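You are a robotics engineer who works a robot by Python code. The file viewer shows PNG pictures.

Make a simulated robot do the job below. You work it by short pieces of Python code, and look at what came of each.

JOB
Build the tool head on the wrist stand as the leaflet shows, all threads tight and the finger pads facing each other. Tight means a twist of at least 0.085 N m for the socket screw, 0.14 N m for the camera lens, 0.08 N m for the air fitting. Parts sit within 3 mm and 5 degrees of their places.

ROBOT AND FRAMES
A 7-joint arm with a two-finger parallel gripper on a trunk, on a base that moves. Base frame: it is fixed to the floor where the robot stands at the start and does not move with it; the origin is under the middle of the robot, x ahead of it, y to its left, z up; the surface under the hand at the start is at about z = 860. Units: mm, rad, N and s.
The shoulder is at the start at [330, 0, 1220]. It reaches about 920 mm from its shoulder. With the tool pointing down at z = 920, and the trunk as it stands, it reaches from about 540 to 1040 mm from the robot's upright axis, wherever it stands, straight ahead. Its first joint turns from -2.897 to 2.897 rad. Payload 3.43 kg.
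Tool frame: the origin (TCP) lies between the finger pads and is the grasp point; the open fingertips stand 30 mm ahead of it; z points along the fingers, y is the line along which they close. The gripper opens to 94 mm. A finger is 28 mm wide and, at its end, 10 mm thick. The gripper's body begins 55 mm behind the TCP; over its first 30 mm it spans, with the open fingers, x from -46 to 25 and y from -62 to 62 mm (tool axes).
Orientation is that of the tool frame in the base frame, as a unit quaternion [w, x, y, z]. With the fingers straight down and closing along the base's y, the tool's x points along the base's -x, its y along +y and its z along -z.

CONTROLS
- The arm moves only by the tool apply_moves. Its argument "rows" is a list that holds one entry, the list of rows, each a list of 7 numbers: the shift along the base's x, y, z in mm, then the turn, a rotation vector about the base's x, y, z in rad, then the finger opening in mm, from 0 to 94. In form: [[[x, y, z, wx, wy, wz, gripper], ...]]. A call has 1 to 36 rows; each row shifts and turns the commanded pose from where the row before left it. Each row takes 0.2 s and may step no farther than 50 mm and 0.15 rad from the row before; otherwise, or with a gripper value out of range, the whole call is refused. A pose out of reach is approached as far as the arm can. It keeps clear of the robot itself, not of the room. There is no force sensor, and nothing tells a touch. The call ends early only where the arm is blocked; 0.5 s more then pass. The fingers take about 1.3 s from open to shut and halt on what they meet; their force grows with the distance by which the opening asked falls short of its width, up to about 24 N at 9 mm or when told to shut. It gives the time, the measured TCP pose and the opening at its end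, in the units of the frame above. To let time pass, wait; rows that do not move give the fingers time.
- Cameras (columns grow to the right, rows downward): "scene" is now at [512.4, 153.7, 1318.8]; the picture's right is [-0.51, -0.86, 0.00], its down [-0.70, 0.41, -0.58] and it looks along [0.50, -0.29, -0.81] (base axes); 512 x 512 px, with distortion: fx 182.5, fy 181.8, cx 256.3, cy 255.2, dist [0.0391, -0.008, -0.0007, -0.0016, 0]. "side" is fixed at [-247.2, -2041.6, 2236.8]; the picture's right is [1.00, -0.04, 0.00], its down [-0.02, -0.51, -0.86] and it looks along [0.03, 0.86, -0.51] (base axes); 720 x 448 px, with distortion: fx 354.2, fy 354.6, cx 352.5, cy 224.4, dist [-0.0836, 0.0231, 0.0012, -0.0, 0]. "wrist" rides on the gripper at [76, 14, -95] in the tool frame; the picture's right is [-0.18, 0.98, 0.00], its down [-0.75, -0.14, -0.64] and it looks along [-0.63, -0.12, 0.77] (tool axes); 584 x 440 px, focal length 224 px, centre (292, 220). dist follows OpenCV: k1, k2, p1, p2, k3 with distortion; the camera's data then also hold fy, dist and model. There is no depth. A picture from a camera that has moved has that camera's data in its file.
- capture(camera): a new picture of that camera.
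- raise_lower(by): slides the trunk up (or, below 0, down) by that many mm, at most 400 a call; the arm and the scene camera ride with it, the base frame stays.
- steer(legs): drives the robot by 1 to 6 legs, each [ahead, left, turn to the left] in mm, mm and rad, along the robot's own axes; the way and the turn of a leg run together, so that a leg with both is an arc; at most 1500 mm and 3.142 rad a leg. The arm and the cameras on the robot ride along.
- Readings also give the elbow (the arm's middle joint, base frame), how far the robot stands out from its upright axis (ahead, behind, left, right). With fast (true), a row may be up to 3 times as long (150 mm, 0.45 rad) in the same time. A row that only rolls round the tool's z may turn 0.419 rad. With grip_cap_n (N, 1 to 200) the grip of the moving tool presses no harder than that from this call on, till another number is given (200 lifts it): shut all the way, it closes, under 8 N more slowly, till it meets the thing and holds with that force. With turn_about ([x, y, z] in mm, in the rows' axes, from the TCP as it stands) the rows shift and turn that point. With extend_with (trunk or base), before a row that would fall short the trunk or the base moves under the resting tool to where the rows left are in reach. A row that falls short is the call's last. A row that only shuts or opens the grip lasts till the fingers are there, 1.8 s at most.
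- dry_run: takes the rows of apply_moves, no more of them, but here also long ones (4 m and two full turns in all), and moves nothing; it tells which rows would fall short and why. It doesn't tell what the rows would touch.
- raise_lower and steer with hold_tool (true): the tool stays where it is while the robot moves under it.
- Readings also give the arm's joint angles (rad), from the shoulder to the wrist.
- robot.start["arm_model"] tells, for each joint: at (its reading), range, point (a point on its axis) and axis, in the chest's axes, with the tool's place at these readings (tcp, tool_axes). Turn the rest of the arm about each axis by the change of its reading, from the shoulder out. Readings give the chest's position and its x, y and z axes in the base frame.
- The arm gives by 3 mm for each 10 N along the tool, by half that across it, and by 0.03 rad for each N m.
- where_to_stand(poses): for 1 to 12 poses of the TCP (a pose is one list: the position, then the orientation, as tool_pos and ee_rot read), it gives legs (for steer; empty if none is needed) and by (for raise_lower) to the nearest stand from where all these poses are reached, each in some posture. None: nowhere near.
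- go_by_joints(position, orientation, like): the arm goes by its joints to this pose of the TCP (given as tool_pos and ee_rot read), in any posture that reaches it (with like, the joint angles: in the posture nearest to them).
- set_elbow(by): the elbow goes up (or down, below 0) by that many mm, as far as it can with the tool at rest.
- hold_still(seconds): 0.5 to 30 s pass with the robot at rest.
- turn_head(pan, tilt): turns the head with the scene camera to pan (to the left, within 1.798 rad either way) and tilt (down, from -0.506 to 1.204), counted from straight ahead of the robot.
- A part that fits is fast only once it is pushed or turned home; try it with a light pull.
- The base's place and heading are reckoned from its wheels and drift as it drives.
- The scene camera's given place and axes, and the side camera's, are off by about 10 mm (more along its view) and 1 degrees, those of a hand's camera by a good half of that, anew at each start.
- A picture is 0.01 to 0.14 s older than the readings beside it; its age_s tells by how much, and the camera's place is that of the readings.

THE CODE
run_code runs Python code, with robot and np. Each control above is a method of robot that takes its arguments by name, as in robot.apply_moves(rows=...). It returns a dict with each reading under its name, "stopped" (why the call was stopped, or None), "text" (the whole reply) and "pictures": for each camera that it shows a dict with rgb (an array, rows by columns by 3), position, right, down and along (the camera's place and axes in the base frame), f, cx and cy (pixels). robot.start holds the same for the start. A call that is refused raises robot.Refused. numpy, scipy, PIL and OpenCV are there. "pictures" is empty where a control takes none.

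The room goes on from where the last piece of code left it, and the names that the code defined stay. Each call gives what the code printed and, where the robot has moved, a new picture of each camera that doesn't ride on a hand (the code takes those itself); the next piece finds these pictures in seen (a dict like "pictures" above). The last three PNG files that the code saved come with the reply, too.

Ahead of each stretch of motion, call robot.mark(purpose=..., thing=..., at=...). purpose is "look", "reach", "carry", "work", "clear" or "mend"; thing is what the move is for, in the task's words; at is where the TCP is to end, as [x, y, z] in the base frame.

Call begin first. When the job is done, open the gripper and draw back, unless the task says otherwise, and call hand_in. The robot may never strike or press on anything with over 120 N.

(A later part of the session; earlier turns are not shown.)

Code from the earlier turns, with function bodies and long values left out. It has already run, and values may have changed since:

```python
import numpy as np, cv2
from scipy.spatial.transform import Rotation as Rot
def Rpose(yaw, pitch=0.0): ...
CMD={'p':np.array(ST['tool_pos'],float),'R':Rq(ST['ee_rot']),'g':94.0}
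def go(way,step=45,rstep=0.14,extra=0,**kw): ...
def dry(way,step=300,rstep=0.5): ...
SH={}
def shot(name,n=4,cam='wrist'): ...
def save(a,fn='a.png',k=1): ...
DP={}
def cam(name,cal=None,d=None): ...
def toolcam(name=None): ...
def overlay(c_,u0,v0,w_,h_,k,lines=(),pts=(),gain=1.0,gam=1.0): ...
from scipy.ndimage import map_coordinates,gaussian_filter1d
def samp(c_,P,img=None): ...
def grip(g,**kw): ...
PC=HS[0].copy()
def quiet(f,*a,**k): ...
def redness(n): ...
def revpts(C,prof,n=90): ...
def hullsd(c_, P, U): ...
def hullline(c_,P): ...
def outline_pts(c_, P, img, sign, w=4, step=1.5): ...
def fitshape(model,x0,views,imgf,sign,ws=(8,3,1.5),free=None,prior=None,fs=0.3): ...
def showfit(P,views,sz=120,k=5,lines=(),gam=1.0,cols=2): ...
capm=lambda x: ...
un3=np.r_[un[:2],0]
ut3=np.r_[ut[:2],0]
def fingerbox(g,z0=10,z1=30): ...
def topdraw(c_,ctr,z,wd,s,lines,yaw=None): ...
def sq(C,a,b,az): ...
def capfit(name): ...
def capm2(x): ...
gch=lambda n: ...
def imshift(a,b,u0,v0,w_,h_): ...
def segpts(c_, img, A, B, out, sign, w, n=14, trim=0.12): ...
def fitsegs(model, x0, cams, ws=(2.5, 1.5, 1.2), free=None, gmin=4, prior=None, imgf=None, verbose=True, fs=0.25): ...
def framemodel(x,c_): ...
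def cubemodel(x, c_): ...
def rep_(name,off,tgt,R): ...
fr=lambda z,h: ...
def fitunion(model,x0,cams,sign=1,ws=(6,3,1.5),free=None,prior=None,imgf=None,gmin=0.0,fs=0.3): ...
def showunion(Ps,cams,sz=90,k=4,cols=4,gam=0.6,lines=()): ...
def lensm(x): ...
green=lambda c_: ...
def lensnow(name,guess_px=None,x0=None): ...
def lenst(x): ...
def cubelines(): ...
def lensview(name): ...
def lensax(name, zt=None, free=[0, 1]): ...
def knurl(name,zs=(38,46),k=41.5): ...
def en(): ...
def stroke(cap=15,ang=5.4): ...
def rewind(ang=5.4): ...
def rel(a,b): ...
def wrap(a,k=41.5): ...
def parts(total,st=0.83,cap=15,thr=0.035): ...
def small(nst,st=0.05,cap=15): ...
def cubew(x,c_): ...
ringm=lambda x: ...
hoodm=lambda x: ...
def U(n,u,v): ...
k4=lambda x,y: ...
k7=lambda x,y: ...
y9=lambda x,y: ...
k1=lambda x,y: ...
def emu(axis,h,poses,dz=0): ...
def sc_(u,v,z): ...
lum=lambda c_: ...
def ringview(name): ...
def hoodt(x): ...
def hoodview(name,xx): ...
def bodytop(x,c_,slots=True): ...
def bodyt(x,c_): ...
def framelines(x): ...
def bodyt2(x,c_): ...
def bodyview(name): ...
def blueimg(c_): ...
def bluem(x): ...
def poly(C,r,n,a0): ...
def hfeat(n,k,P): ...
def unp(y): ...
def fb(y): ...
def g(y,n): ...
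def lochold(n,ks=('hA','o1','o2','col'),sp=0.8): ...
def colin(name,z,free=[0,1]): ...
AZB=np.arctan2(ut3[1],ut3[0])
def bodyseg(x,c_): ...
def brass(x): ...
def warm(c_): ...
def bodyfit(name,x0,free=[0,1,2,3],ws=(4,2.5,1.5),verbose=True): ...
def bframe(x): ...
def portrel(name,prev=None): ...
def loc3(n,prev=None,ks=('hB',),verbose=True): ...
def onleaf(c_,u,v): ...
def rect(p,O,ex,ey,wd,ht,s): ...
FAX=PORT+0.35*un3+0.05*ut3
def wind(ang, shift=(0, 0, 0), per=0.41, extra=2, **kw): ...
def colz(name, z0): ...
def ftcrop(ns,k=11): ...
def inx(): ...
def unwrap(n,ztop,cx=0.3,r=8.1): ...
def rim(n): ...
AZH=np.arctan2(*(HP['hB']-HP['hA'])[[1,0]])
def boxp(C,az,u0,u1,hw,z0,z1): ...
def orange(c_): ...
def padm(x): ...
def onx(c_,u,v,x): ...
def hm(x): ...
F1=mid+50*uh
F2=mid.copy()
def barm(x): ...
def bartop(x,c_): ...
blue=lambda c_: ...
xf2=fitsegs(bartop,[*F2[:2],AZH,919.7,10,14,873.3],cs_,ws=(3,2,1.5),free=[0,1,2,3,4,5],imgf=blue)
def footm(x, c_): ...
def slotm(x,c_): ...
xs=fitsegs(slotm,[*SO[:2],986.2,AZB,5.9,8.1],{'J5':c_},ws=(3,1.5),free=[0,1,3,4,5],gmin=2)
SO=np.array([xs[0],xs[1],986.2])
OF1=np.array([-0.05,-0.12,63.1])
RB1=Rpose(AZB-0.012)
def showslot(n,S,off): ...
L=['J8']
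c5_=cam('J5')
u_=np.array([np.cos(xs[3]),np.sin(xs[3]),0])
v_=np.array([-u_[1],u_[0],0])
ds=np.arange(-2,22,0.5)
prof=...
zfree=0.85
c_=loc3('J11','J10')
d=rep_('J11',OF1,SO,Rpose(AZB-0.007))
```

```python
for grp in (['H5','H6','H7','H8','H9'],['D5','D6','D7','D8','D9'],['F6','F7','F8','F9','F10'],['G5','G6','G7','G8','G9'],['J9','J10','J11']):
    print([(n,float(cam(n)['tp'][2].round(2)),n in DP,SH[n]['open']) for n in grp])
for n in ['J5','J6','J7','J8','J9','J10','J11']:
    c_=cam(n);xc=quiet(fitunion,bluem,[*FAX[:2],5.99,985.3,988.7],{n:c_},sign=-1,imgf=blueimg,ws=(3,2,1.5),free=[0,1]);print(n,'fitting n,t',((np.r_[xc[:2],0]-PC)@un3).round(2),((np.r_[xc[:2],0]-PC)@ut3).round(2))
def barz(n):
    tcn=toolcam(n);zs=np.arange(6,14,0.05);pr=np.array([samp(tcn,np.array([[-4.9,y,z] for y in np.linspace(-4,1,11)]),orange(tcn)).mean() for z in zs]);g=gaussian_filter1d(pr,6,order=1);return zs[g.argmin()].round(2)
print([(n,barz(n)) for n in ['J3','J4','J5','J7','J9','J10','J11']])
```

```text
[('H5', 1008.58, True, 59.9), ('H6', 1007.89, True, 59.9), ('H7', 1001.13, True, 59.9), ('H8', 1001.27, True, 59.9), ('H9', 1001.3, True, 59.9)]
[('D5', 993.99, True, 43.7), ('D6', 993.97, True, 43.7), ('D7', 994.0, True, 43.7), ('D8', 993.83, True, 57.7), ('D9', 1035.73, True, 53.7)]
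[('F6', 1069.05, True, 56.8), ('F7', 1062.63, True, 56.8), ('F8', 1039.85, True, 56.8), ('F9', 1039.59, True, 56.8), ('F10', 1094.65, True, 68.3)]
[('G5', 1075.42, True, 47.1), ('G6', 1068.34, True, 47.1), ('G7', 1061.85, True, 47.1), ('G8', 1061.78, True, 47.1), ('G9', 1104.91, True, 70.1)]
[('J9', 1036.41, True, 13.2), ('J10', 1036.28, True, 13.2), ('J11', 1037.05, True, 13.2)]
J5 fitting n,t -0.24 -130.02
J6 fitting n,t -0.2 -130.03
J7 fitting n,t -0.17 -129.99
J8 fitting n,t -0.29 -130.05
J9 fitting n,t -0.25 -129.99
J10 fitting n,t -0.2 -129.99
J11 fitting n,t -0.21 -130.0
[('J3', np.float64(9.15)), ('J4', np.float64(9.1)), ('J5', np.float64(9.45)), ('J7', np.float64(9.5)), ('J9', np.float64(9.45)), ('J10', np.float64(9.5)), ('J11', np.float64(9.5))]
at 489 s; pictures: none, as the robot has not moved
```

```python
go([(CMD['p']+[0,0,1.3],RB1,0)],extra=2)
shot('J12',6);c_=loc3('J12','J11');d=rep_('J12',OF1,SO,Rpose(AZB-0.007));print(barz('J12'))
c4_=lochold('J4',ks=('hB','o1','o2'))
ims=[overlay(c4_,283,262,36,36,12,[(sq([*F1[:2],873.3],11.4,15.4,AZH),(255,0,0)),(sq([*F1[:2],873.3-d_],11.4,15.4,AZH),(0,255,0))],gam=0.5) for d_ in (5,6,7,8)]
save(np.hstack(ims),'b.png')
```

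```text
t 489.2 tcp [ 773.4 -213.8 1038.1] err [-0.28  1.29 -0.03] rerr(mrad) [-1.59  6.12  5.9 ] open 13.2 q [-2.13 -1.03  1.32  2.27  1.01 -1.74  0.29] stopped None
['sFL', 'sFR'] J12 n 65 d [-0.4   0.05  0.69 -1.    0.13  2.69] sd [0.12 0.17 0.16] med 0.08 extra [0.05 0.11]
d [  0.05  -0.02 -10.23] n,t 0.06 0.0 rot mrad [-0.5  6.5  4.2] zerr 0.94
9.5
J4 n 0 d [ 0.12  0.87 -0.34  1.01  0.07  1.29] sd [0.21 0.22 0.37] med 0.1 extra [0.06 0.1  0.23]
at 489 s; pictures: scene, side, b.png
```

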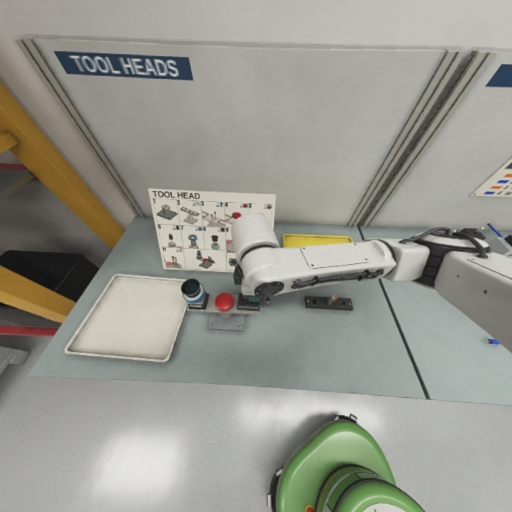

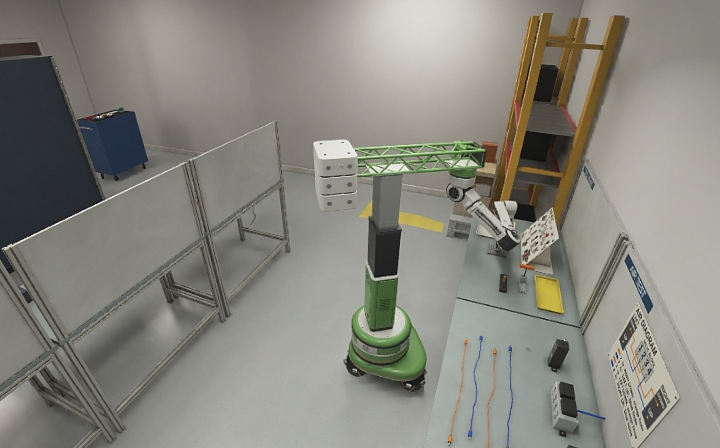

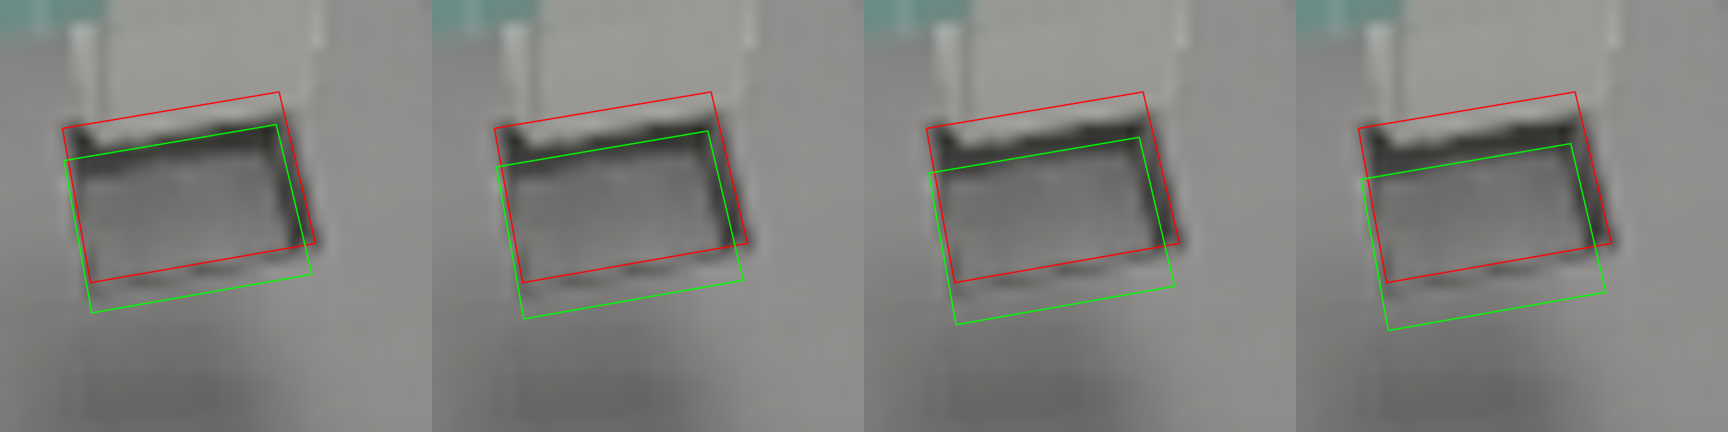

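```python
robot.mark(purpose='work',thing='first finger',at=[float(SO[0]),float(SO[1]),1036.0])
go([(np.r_[CMD['p'][:2],1036.3-0.85-12.0],RB1,0)],step=3,extra=2)
shot('J13',6);c_=loc3('J13','J10');d=rep_('J13',OF1,SO,Rpose(AZB-0.007));print('bar top in tool',barz('J13'))
save(np.hstack([overlay(cam(n),268,195,66,135,7,[(np.array([s[0],s[1]]),(0,255,0)) for s in slotm([*SO,AZB-0.007,5.7,7.8],None)],gam=0.5) for n in ['J10','J12','J13']]),'a.png')
```

```text
t 490.7 tcp [ 774.3 -211.8 1033.2] err [0.62 3.29 9.75] rerr(mrad) [ 8.3  -1.76 10.34] open 13.4 q [-2.12 -1.02  1.3   2.26  0.99 -1.72  0.28] stopped None
['sFL', 'sFR'] J13 n 67 d [-0.45  0.13  0.09 -0.3  -0.72  4.07] sd [0.12 0.16 0.16] med 0.09 extra [0.16 0.17]
d [  0.89   1.01 -15.34] n,t 0.42 1.28 rot mrad [7.3 0.5 6.9] zerr 10.51
bar top in tool 7.35
at 491 s; pictures: scene, side, a.png
```

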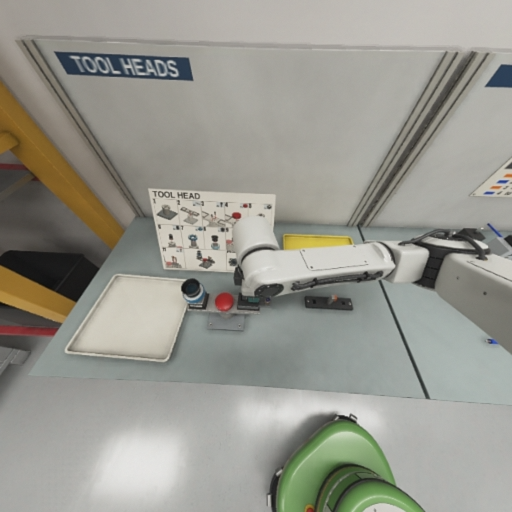

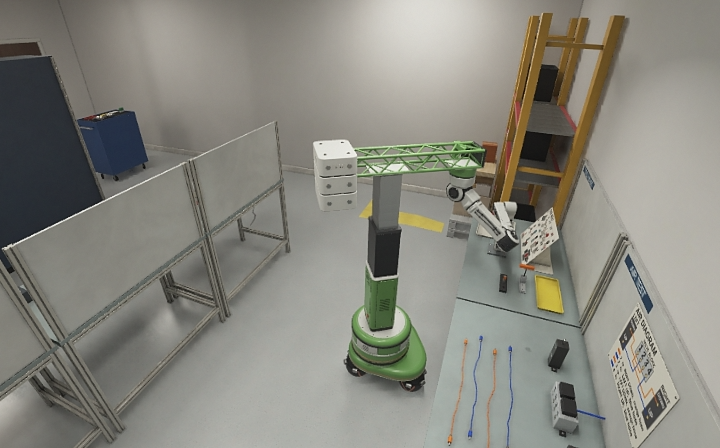

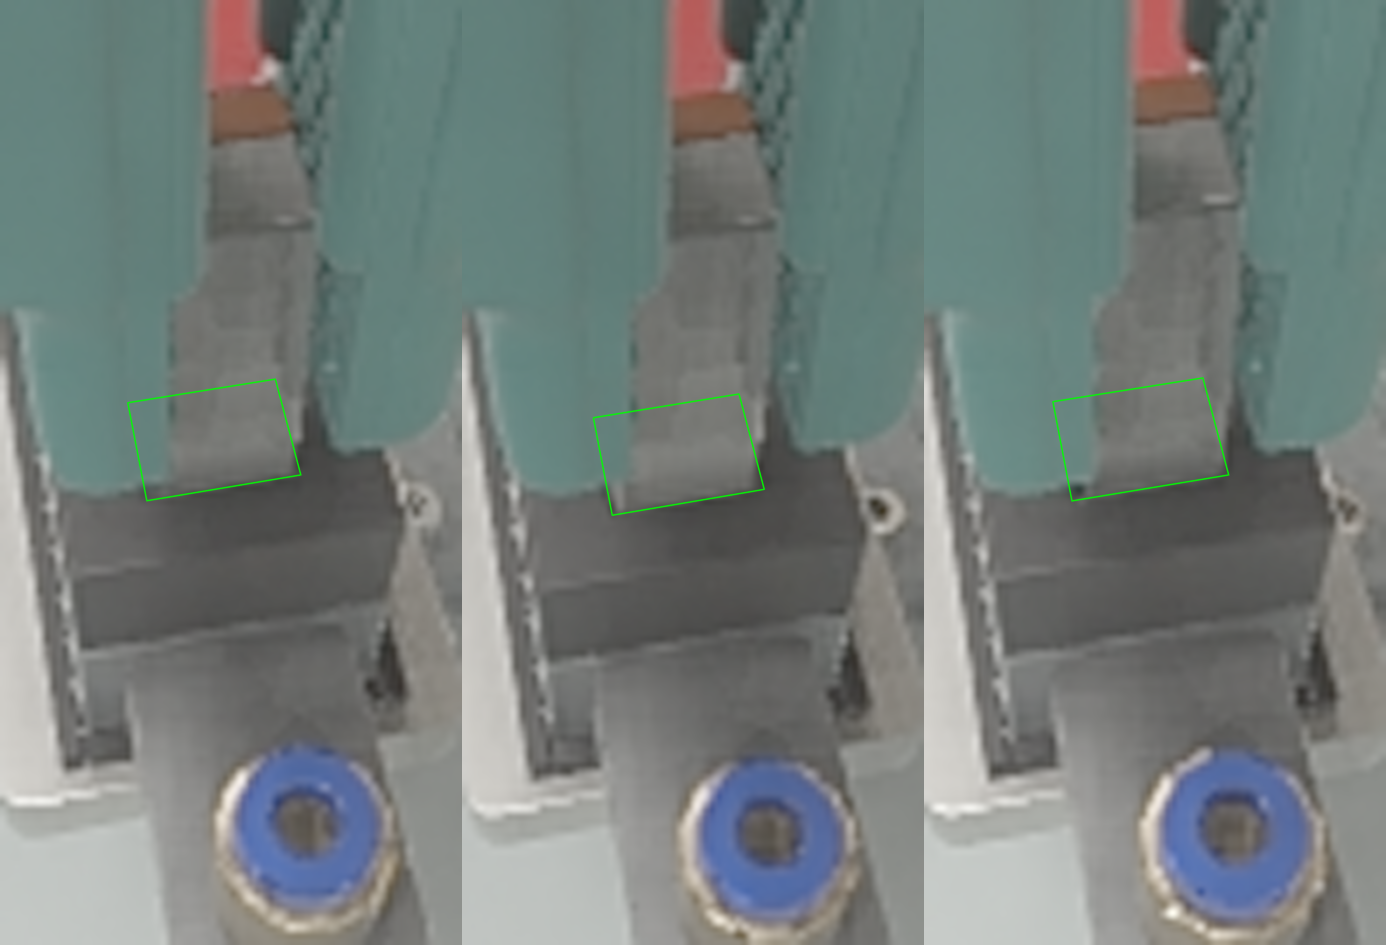

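```python
z13=c_['tp'][2]
go([(np.r_[CMD['p'][:2]+0.5*ut3[:2],z13-0.6+1.8],RB1,0)],step=4,extra=2)
shot('J14',6);c_=loc3('J14','J11');d=rep_('J14',OF1,SO,Rpose(AZB-0.007));print('bar top in tool',barz('J14'),'rise',c_['tp'][2]-z13)
```

```text
t 491.8 tcp [ 773.9 -212.9 1035.6] err [0.02 1.74 0.44] rerr(mrad) [0.09 7.21 5.9 ] open 13.4 q [-2.13 -1.03  1.31  2.26  1.   -1.73  0.29] stopped None
['sFR'] J14 n 66 d [-0.59  0.06  0.24 -1.5   0.51  4.04] sd [0.13 0.17 0.18] med 0.07 extra [0.04]
d [  0.66   0.55 -13.09] n,t 0.38 0.76 rot mrad [0.5 7.5 4.5] zerr 1.05
bar top in tool 7.35 rise 2.250913806503604
at 492 s; pictures: scene, side
```

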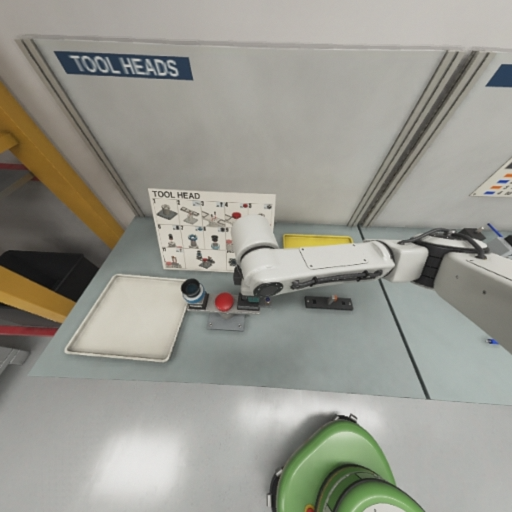

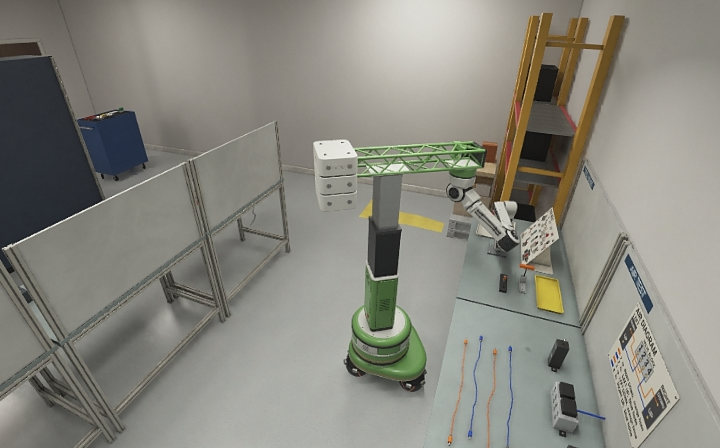

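```python
robot.mark(purpose='work',thing='first finger',at=[float(SO[0]),float(SO[1]),1034.0])
go([(np.r_[CMD['p'][:2]-0.3*ut3[:2],z13-0.85-1.8],RB1,0)],step=2.5,extra=1)
shot('J15',4);c_=loc3('J15','J14');print('z vs floor',c_['tp'][2]-z13,barz('J15'))
p0=CMD['p'].copy();RH=Rpose(AZH-0.006)
robot.mark(purpose='clear',thing='first finger',at=[float(x) for x in p0-32*ut3+[0,0,12]])
grip(30)
shot('J16',6);c_=loc3('J16','J15')
def fingfit(n,S,az,free=[0,1],z=1026.2):
    return fitsegs(bartop,[S[0],S[1],az,z,9.54,12.7,0],{n:cam(n)},ws=(3,2,1.5),free=free,imgf=blue)
x=fingfit('J16',SO,AZB);print('top n,t off slot',((np.r_[x[:2],0]-SO)@un3).round(2),((np.r_[x[:2],0]-SO)@ut3).round(2))
save(overlay(c_,262,185,80,135,7,[(np.array([s[0],s[1]]),(0,255,0)) for s in slotm([*SO,AZB-0.007,5.7,7.8],None)+bartop([*SO[:2],AZB,1026.2,9.54,12.7],None)],gam=0.5),'b.png')
```

```text
t 492.5 tcp [ 774.7 -213.3 1034.1] err [0.94 1.61 2.79] rerr(mrad) [2.27 3.86 5.9 ] open 13.4 q [-2.12 -1.02  1.31  2.26  0.99 -1.72  0.28] stopped None
['sFR'] J15 n 66 d [-1.01  0.55  0.58  1.41 -0.41  3.87] sd [0.12 0.17 0.19] med 0.08 extra [0.11]
z vs floor 0.2066789984719435 7.25
t 493.5 tcp [ 773.8 -213.6 1032.1] err [0.04 1.31 0.79] rerr(mrad) [5.62 6.03 7.57] open 30.3 q [-2.12 -1.02  1.3   2.26  0.99 -1.72  0.28] stopped None
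['sFR'] J16 n 59 d [-0.14  0.67  0.19  0.67 -0.81  5.46] sd [0.12 0.2  0.19] med 0.08 extra [0.1]
fit [773.225, -213.757, 1.164, 1026.2, 9.54, 12.7, 0.0] {'J16': (56, 0.11)}
top n,t off slot 0.3 -0.14
at 494 s; pictures: scene, side, b.png
```

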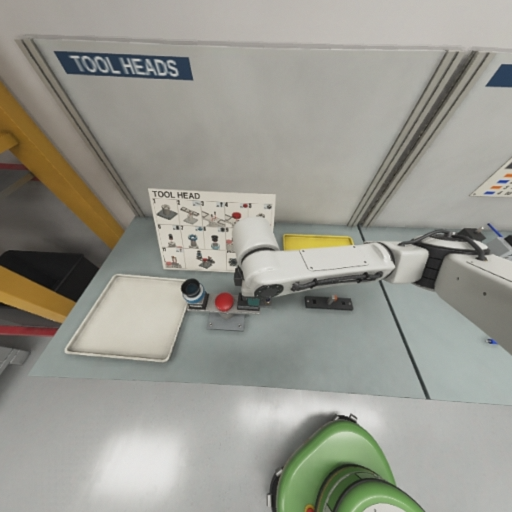

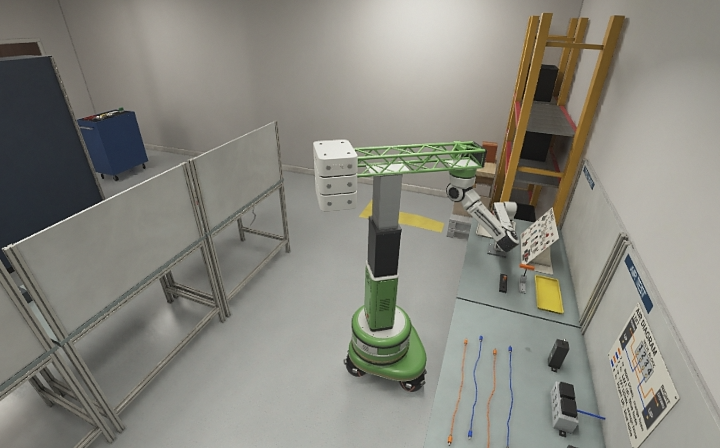

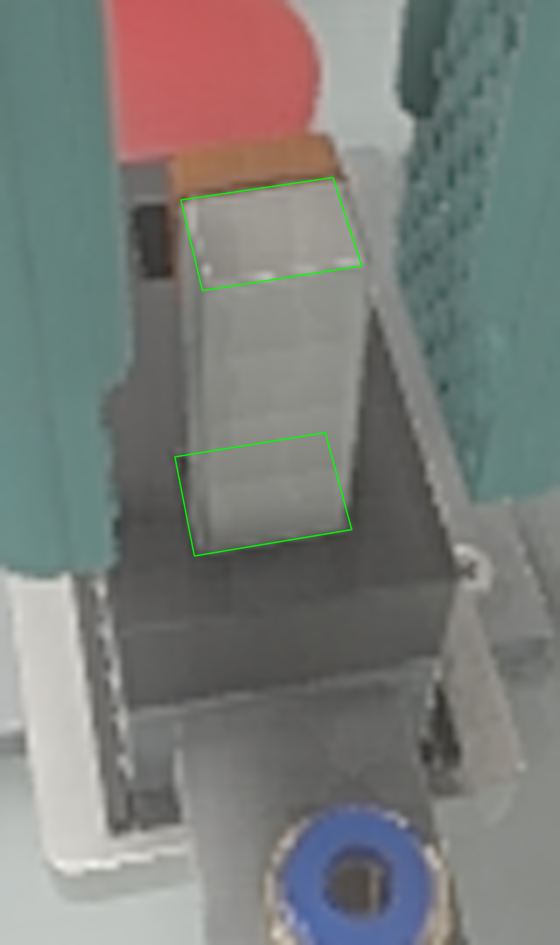

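```python
p0=CMD['p'].copy();hov=np.r_[F2[:2]-[0.5,0.6],960.0]
way=[(p0-32*ut3+[0,0,12],RB1,30),(p0-75*ut3+8*un3+[0,0,10],RB1,30),(hov,RH,30)]
dry(way+[(hov-[0,0,31],RH,30)])
robot.mark(purpose='reach',thing='second finger',at=[float(F2[0]),float(F2[1]),930.0])
go(way,step=40,extra=1)
shot('N1',8);c_=lochold('N1',ks=('hA','o1','o2'))
x2=fitsegs(bartop,xf2,{'N1':c_},ws=(3,2,1.5),free=[0,1],imgf=blue)
t2=c_['tR'].T@(np.r_[x2[:2],x2[3]]-c_['tp']);print('in tool',t2,(1000*Rot.from_matrix(c_['tR']@CMD['R'].T).as_rotvec()).round(1))
save(SH['N1']['rgb'][::-1,::-1],'a.png',2)
save(overlay(c_,268,215,60,100,8,[(np.array([s[0],s[1]]),(0,255,0)) for s in bartop(x2,c_)],gam=0.6),'b.png')
```

```text
4 every row is in reach
t 495.9 tcp [ 714.4 -471.9  959.9] err [-1.54  0.46 -0.1 ] rerr(mrad) [6.69 4.38 0.85] open 30.3 q [-1.27 -0.93  1.08  2.22  0.79 -1.63 -0.49] stopped None
N1 n 0 d [ 0.75  0.06 -0.11  0.18 -0.24  1.74] sd [0.22 0.19 0.37] med 0.08 extra [0.13 0.07 0.08]
fit [716.914, -471.678, 1.187, 919.287, 9.519, 12.76, 873.3] {'N1': (56, 0.21)}
in tool [-0.3  -1.03 40.31] [5.4 4.8 1.9]
at 496 s; pictures: scene, side, a.png, b.png
```

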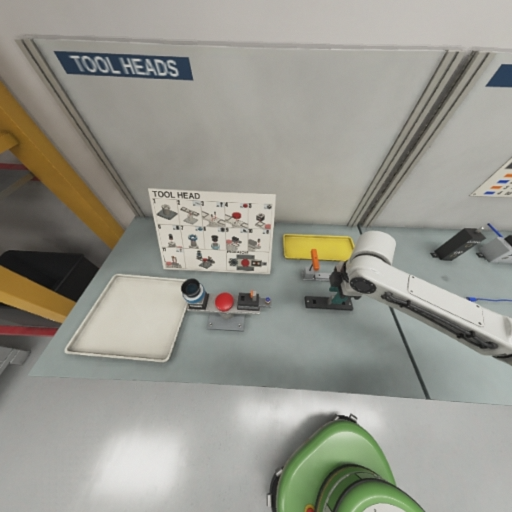

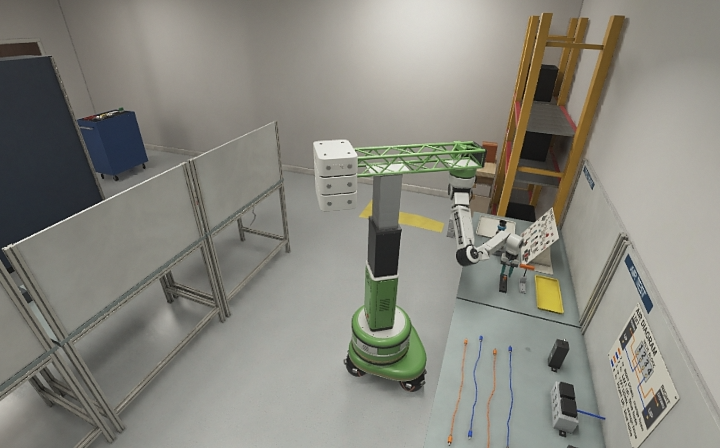

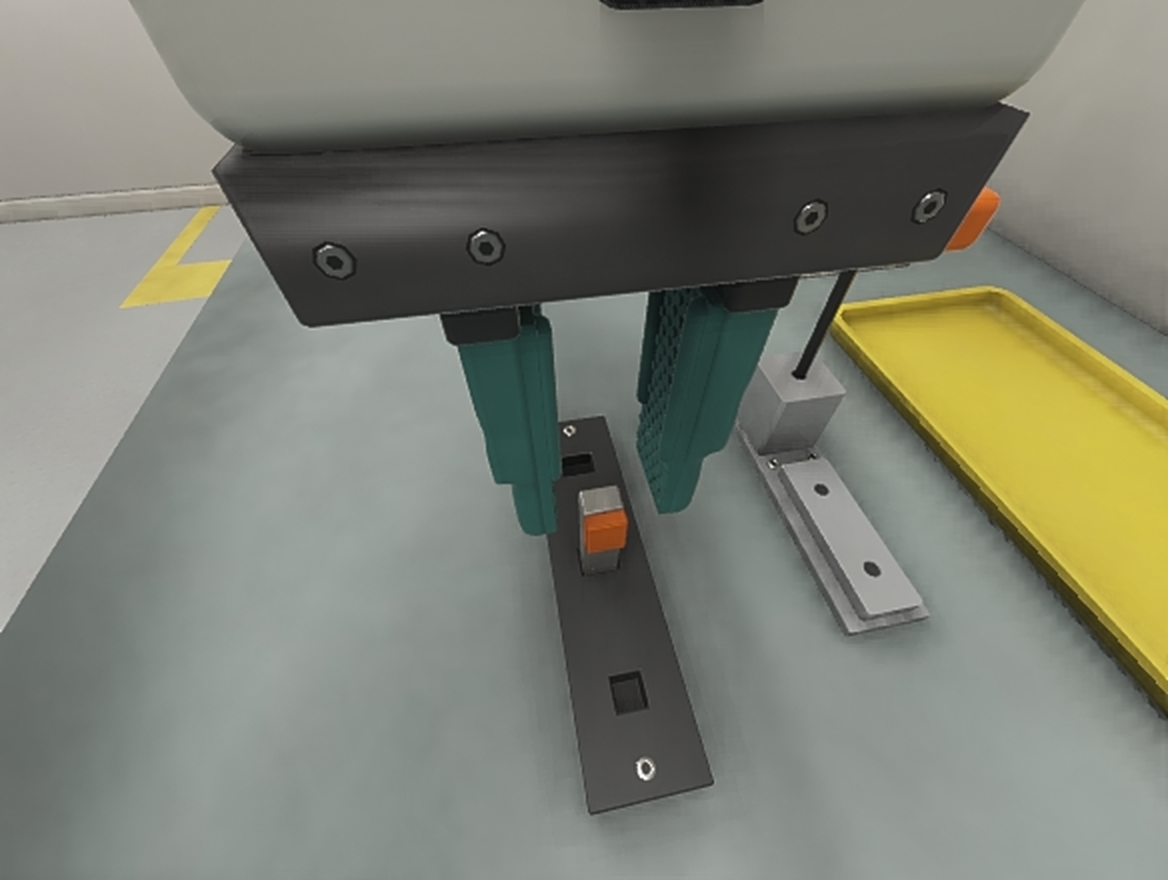

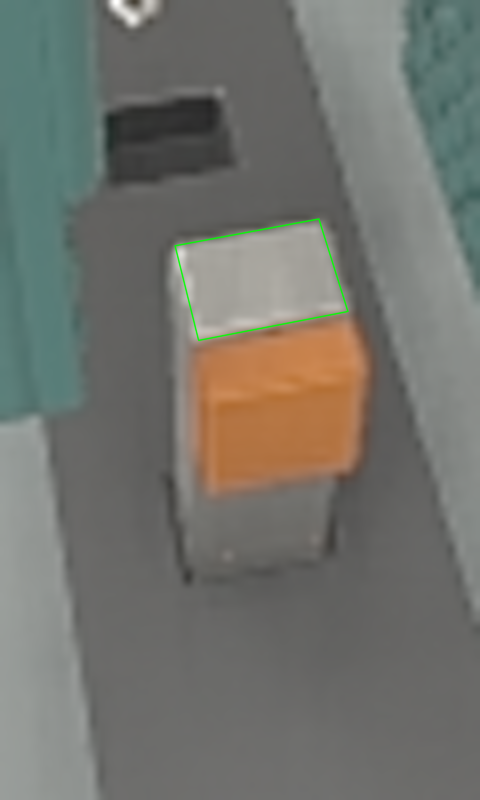

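```python
go([(CMD['p']+0.6*un3+[0,0,-31.0],RH,24)],step=14,extra=1)
shot('N2',8);c_=lochold('N2',ks=('hA','o1','o2'));x2=fitsegs(bartop,xf2,{'N2':c_},ws=(3,2,1.5),free=[0,1],imgf=blue)
t2=c_['tR'].T@(np.r_[x2[:2],x2[3]]-c_['tp']);print('in tool',t2,'map',c_['tR'].T@(np.r_[xf2[:2],xf2[3]]-c_['tp']),(1000*Rot.from_matrix(c_['tR']@CMD['R'].T).as_rotvec()).round(1))
if abs(t2[1])<1.6:
    grip(0,grip_cap_n=200)
    shot('N3',8);c_=lochold('N3',ks=('hA','o1','o2'));t3=c_['tR'].T@(np.r_[xf2[:2],xf2[3]]-c_['tp']);print('in tool',t3,(1000*Rot.from_matrix(c_['tR']@CMD['R'].T).as_rotvec()).round(1))
    save(np.hstack([overlay(cam(n),265,190,70,110,8,[(np.array([s[0],s[1]]),(0,255,0)) for s in bartop(xf2,c_)]+[(sq(np.r_[xf2[:2],872.6],10,14,AZH),(255,0,0))],gam=0.6) for n in ('N2','N3')]),'a.png')
```

```text
t 497.1 tcp [ 715.6 -473.2  928.9] err [-0.89 -0.6  -0.1 ] rerr(mrad) [6.69 4.38 0.85] open 24.3 q [-1.27 -0.9   1.03  2.14  0.74 -1.57 -0.52] stopped None
N2 n 0 d [ 0.06  1.12 -0.02  0.26  0.14  2.58] sd [0.17 0.14 0.33] med 0.09 extra [0.09 0.17 0.09]
fit [716.778, -472.001, 1.187, 919.287, 9.519, 12.76, 873.3] {'N2': (56, 0.2)}
in tool [ 0.07 -0.43  9.72] map [0.02 0.18 9.72] [6.4 5.7 1.8]
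t 497.9 tcp [ 715.7 -473.2  928.7] err [-0.79 -0.6  -0.3 ] rerr(mrad) [6.69 4.38 0.85] open 13.4 q [-1.27 -0.9   1.03  2.14  0.74 -1.57 -0.52] stopped None
N3 n 0 d [ 0.18  1.16 -0.15  0.4   0.19  2.75] sd [0.17 0.14 0.32] med 0.11 extra [0.11 0.13 0.05]
in tool [0.14 0.37 9.34] [6.5 5.7 2. ]
at 498 s; pictures: scene, side, a.png
```

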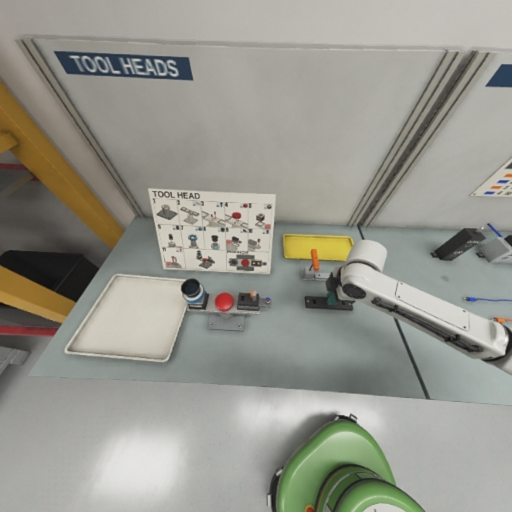

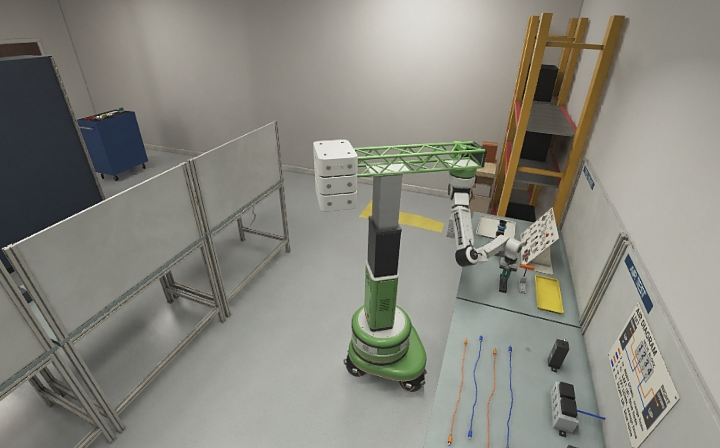

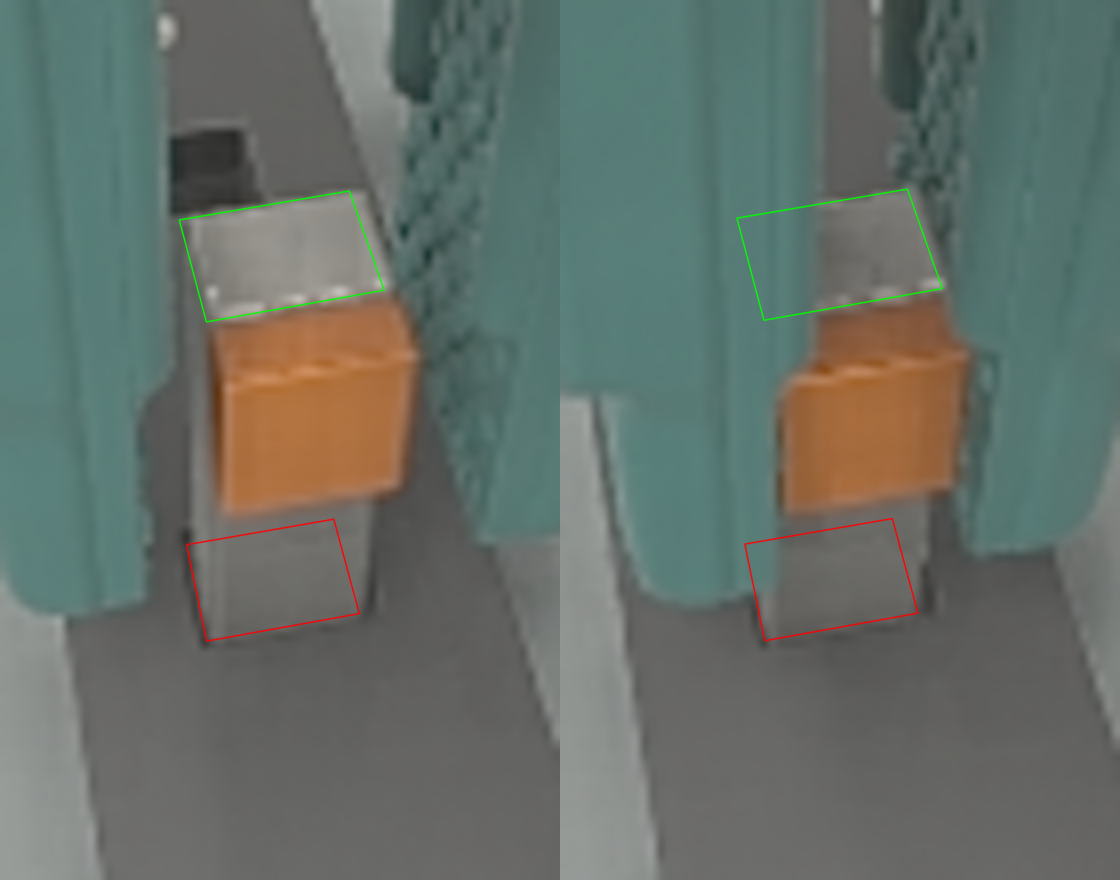

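```python
ub=np.array([np.cos(AZB-0.007),np.sin(AZB-0.007),0]);SI=SO+34*ub
p0=CMD['p'].copy();cx=np.r_[SI[:2]-[0.1,1.5],0]
way=[(np.r_[p0[:2],952],RH,0,12),(cx-150*ub+[0,0,1062],RB1,0),(cx-68*ub+[0,0,1101],RB1,0),(cx-3*ub+[0,0,1102],RB1,0,33),(cx+[0,0,1074],RB1,0,14)]
r=dry(way+[(cx+[0,0,1030],RB1,0)])
robot.mark(purpose='carry',thing='second finger',at=[float(SI[0]),float(SI[1]),1035.5])
go(way,step=40,extra=2);shot('N4',8);c_=loc3('N4')
ax3=cam('N3')['tR'].T@np.array([0,0,-1.]);x0f=0.1+ax3[0]*53;print('x0f',x0f)
xf=fitsegs(footm,[x0f,0,62.6,0,7],{'N4':toolcam('N4')},ws=(3,1.5),free=[1,2,3])
xs=fitsegs(slotm,[*SI[:2],986.2,AZB,5.7,7.8],{'N4':c_},ws=(3,1.5),free=[0,1,3,4,5],gmin=2)
print('slot vs expected',((xs[:3]-SI)@un3).round(2),((xs[:3]-SI)@ut3).round(2))
d=rep_('N4',np.array(xf[:3]),np.array(xs[:3]),Rpose(AZB-0.007))
save(SH['N4']['rgb'][::-1,::-1],'a.png',2)
a=overlay(toolcam('N4'),275,225,55,85,11,[(np.array([s[0],s[1]]),(255,0,0)) for s in footm(xf,None)],gam=0.55)
b=overlay(c_,275,225,55,85,11,[(np.array([s[0],s[1]]),(0,255,0)) for s in slotm(xs,None)],gam=0.4)
save(np.hstack([a,b]),'b.png')
```

```text
10 every row is in reach
t 501.4 tcp [ 786.2 -182.9 1074.1] err [-0.39  0.99  0.1 ] rerr(mrad) [5.62 6.04 4.23] open 13.4 q [-2.25 -0.95  1.51  2.24  1.04 -1.9   0.29] stopped None
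['sFR', 'sBR'] N4 n 79 d [-0.05  0.51  0.56  1.65  0.2   2.77] sd [0.17 0.17 0.2 ] med 0.07 extra [0.12 0.27]
x0f 0.2959409491428526
fit [0.296, -0.312, 61.939, 0.005, 7.0] {'N4': (20, 0.16)}
fit [786.863, -182.27, 986.2, 1.174, 5.807, 7.601] {'N4': (56, 0.11)}
slot vs expected 0.12 0.18
d [-0.69 -0.61 26.63] n,t -0.39 -0.84 rot mrad [5.6 5.4 4.5] zerr 0.77
at 501 s; pictures: scene, side, a.png, b.png
```

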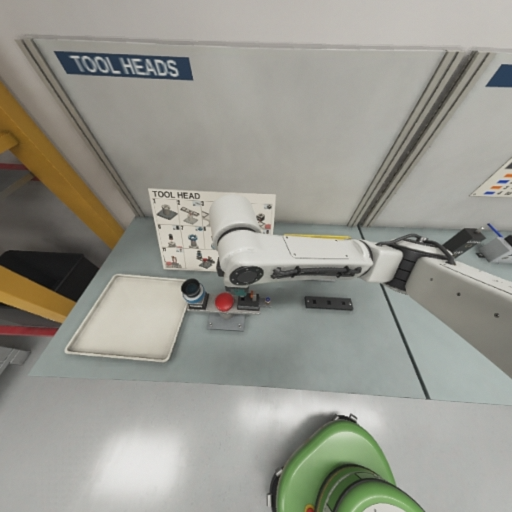

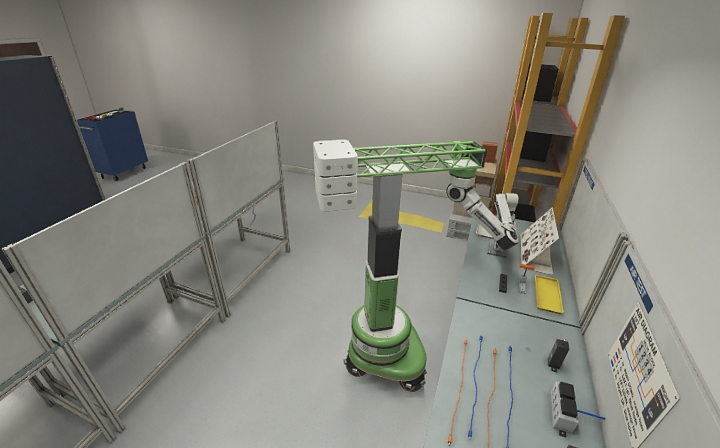

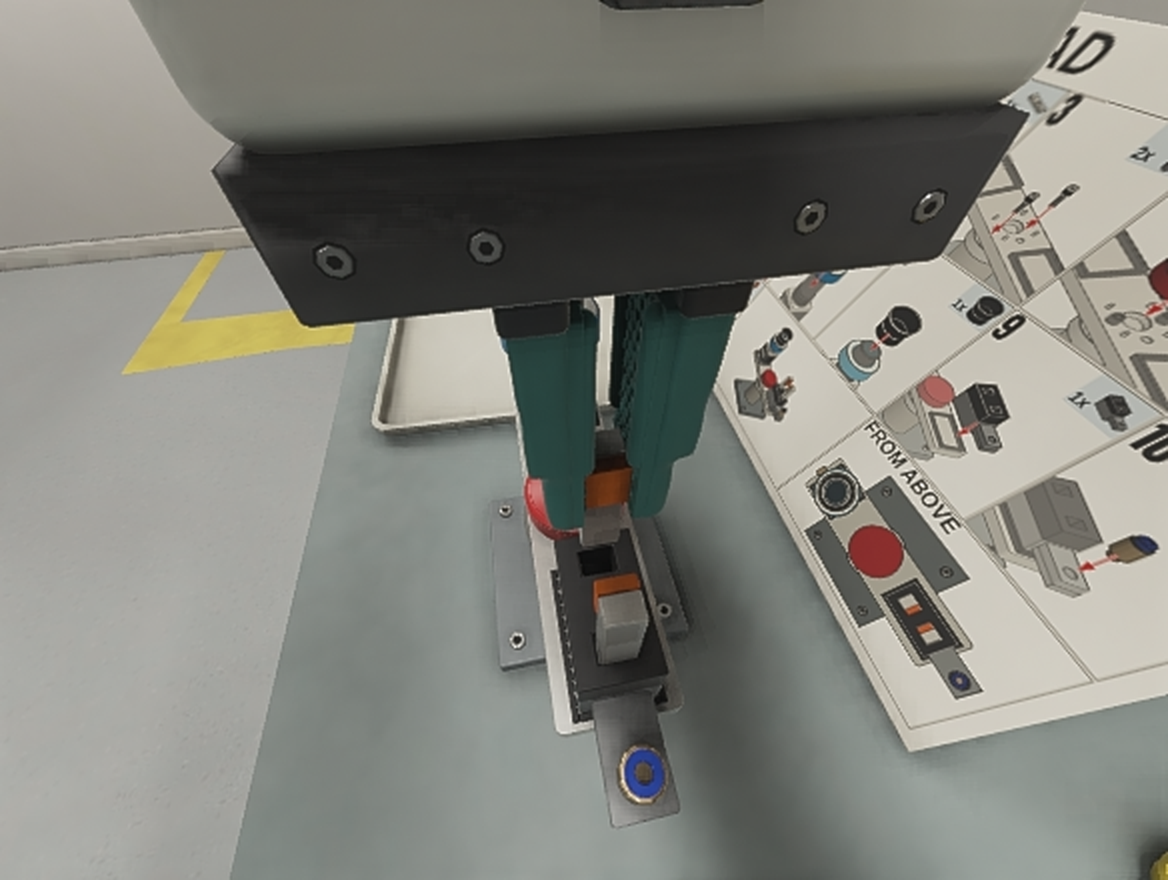

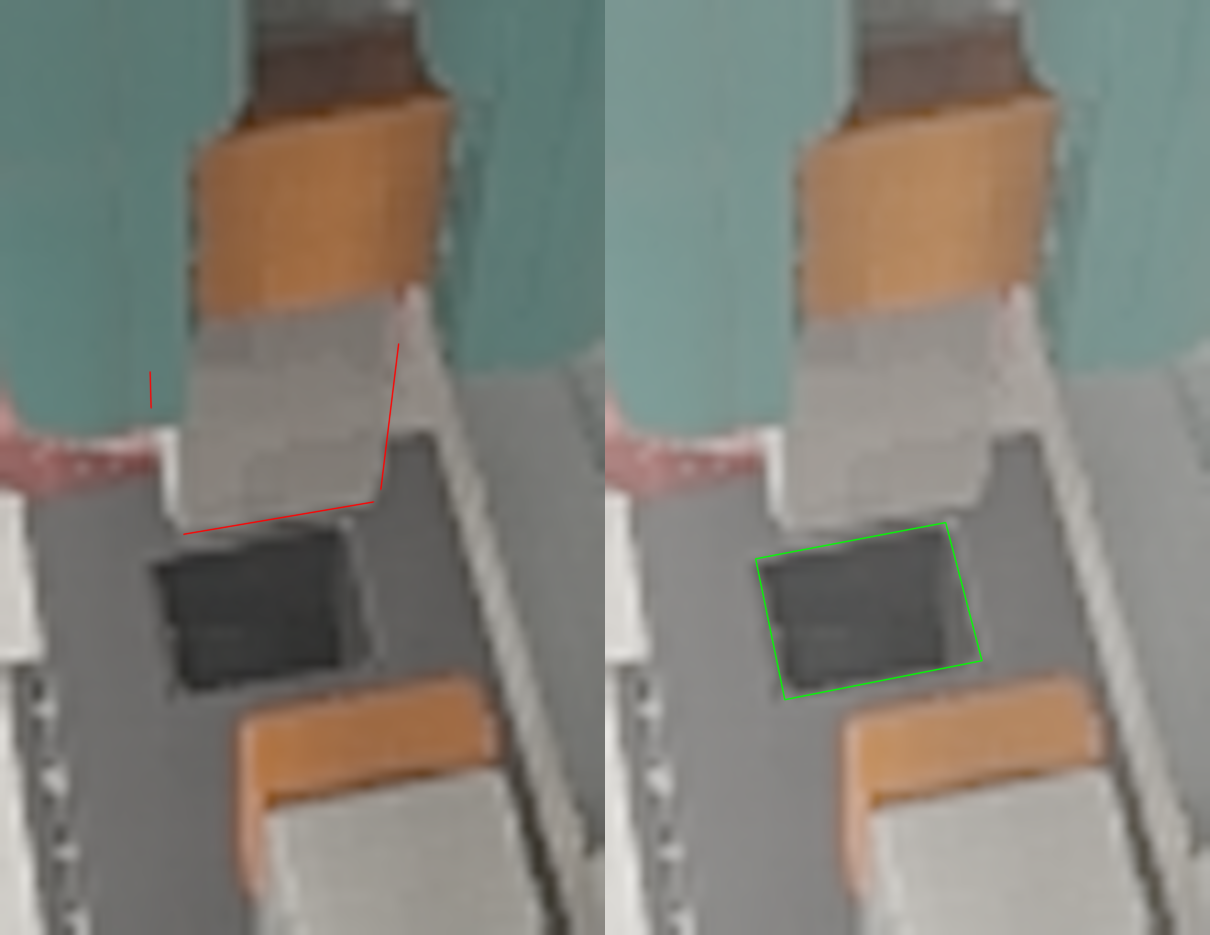

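```python
SI=SI+0.06*un3+0.1*ut3;OF2=np.array([0.15,-0.2,62.3]);d=rep_('N4',OF2,SI,Rpose(AZB-0.007))
go([(CMD['p']-np.r_[0.85*d[:2],23.3],RB1,0)],step=12,extra=2)
shot('N5',8);c_=loc3('N5','N4');d=rep_('N5',OF2,SI,Rpose(AZB-0.007))
save(showslot('N5',SI,OF2),'a.png')
```

```text
d [-0.65 -0.38 26.27] n,t -0.45 -0.61 rot mrad [5.6 5.4 4.5] zerr 0.77
t 502.3 tcp [ 786.6 -181.7 1050.6] err [-0.54  1.86 -0.1 ] rerr(mrad) [5.62 6.03 5.9 ] open 13.4 q [-2.23 -0.93  1.46  2.21  0.98 -1.85  0.27] stopped None
['sFL', 'sFR'] N5 n 78 d [-0.27 -0.43  0.26 -2.32  0.03  3.39] sd [0.12 0.16 0.16] med 0.07 extra [0.14 0.15]
d [ 0.06 -0.11  3.03] n,t 0.1 -0.07 rot mrad [4.9 5.6 5. ] zerr 0.83
at 502 s; pictures: scene, side, a.png
```

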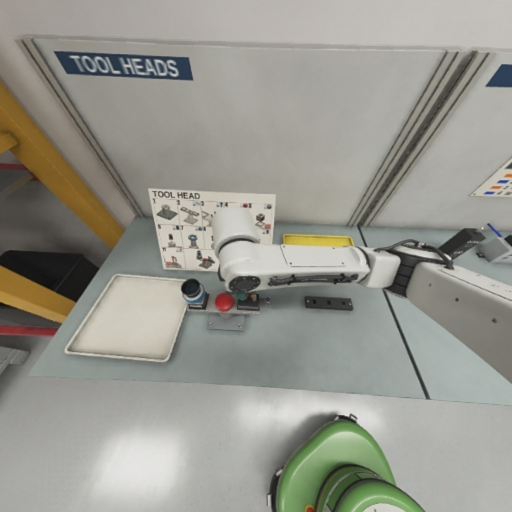

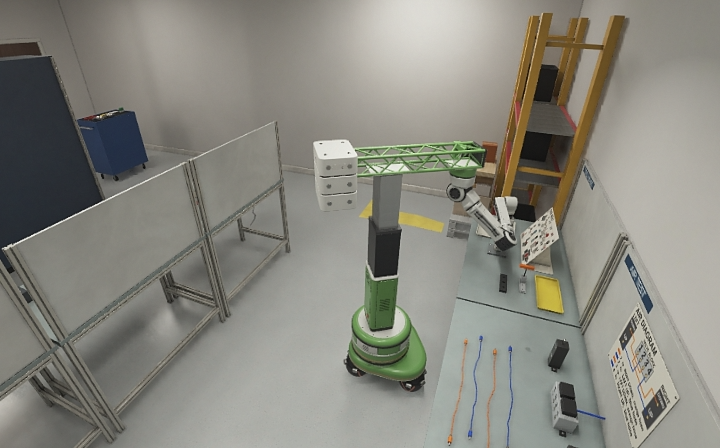

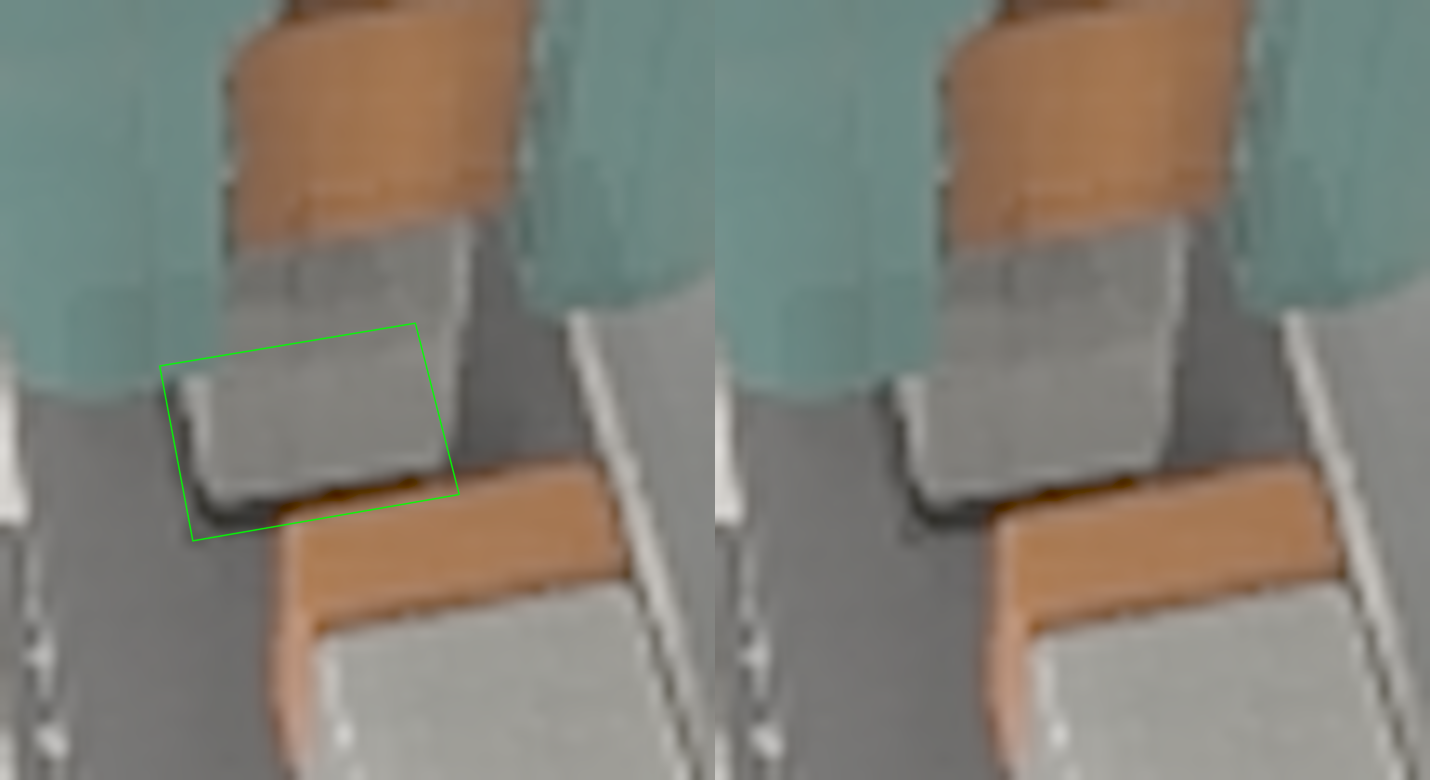

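```python
go([(CMD['p']-[0,0,5.8],RB1,0)],step=2.9,extra=1)
shot('N6',6);c_=loc3('N6','N5');d=rep_('N6',OF2,SI,Rpose(AZB-0.007))
L=['N5','N6']
if d[2]<-1.7:
    robot.mark(purpose='work',thing='second finger',at=[float(SI[0]),float(SI[1]),1035.5])
    pb=CMD['p']-np.r_[0.4*d[:2],13.0+d[2]]
    go([(pb,RB1,0,4),(pb-[0,0,6.5],RB1,0,2.2)],extra=2)
    shot('N7',6);c_=loc3('N7','N6');d=rep_('N7',OF2,SI,Rpose(AZB-0.007));L.append('N7');print('slip',imshift('N5','N7',296,225,18,32))
save(np.hstack([overlay(cam(n),268,195,66,135,7,[(np.array([s[0],s[1]]),(0,255,0)) for s in slotm([*SI,AZB-0.007,5.7,7.8],None)],gam=0.5) for n in L]),'a.png')
```

```text
t 503.0 tcp [ 788.1 -183.2 1047.6] err [0.96 0.36 2.7 ] rerr(mrad) [5.62 6.03 5.9 ] open 13.4 q [-2.23 -0.93  1.45  2.2   0.98 -1.85  0.26] stopped None
['sFL', 'sFR'] N6 n 76 d [-0.4   0.3   0.38  0.74  0.09  2.32] sd [0.12 0.16 0.15] med 0.08 extra [0.07 0.19]
d [ 0.53  0.18 -0.14] n,t 0.42 0.37 rot mrad [5.4 5.5 4.1] zerr 3.46
at 503 s; pictures: scene, side, a.png
```

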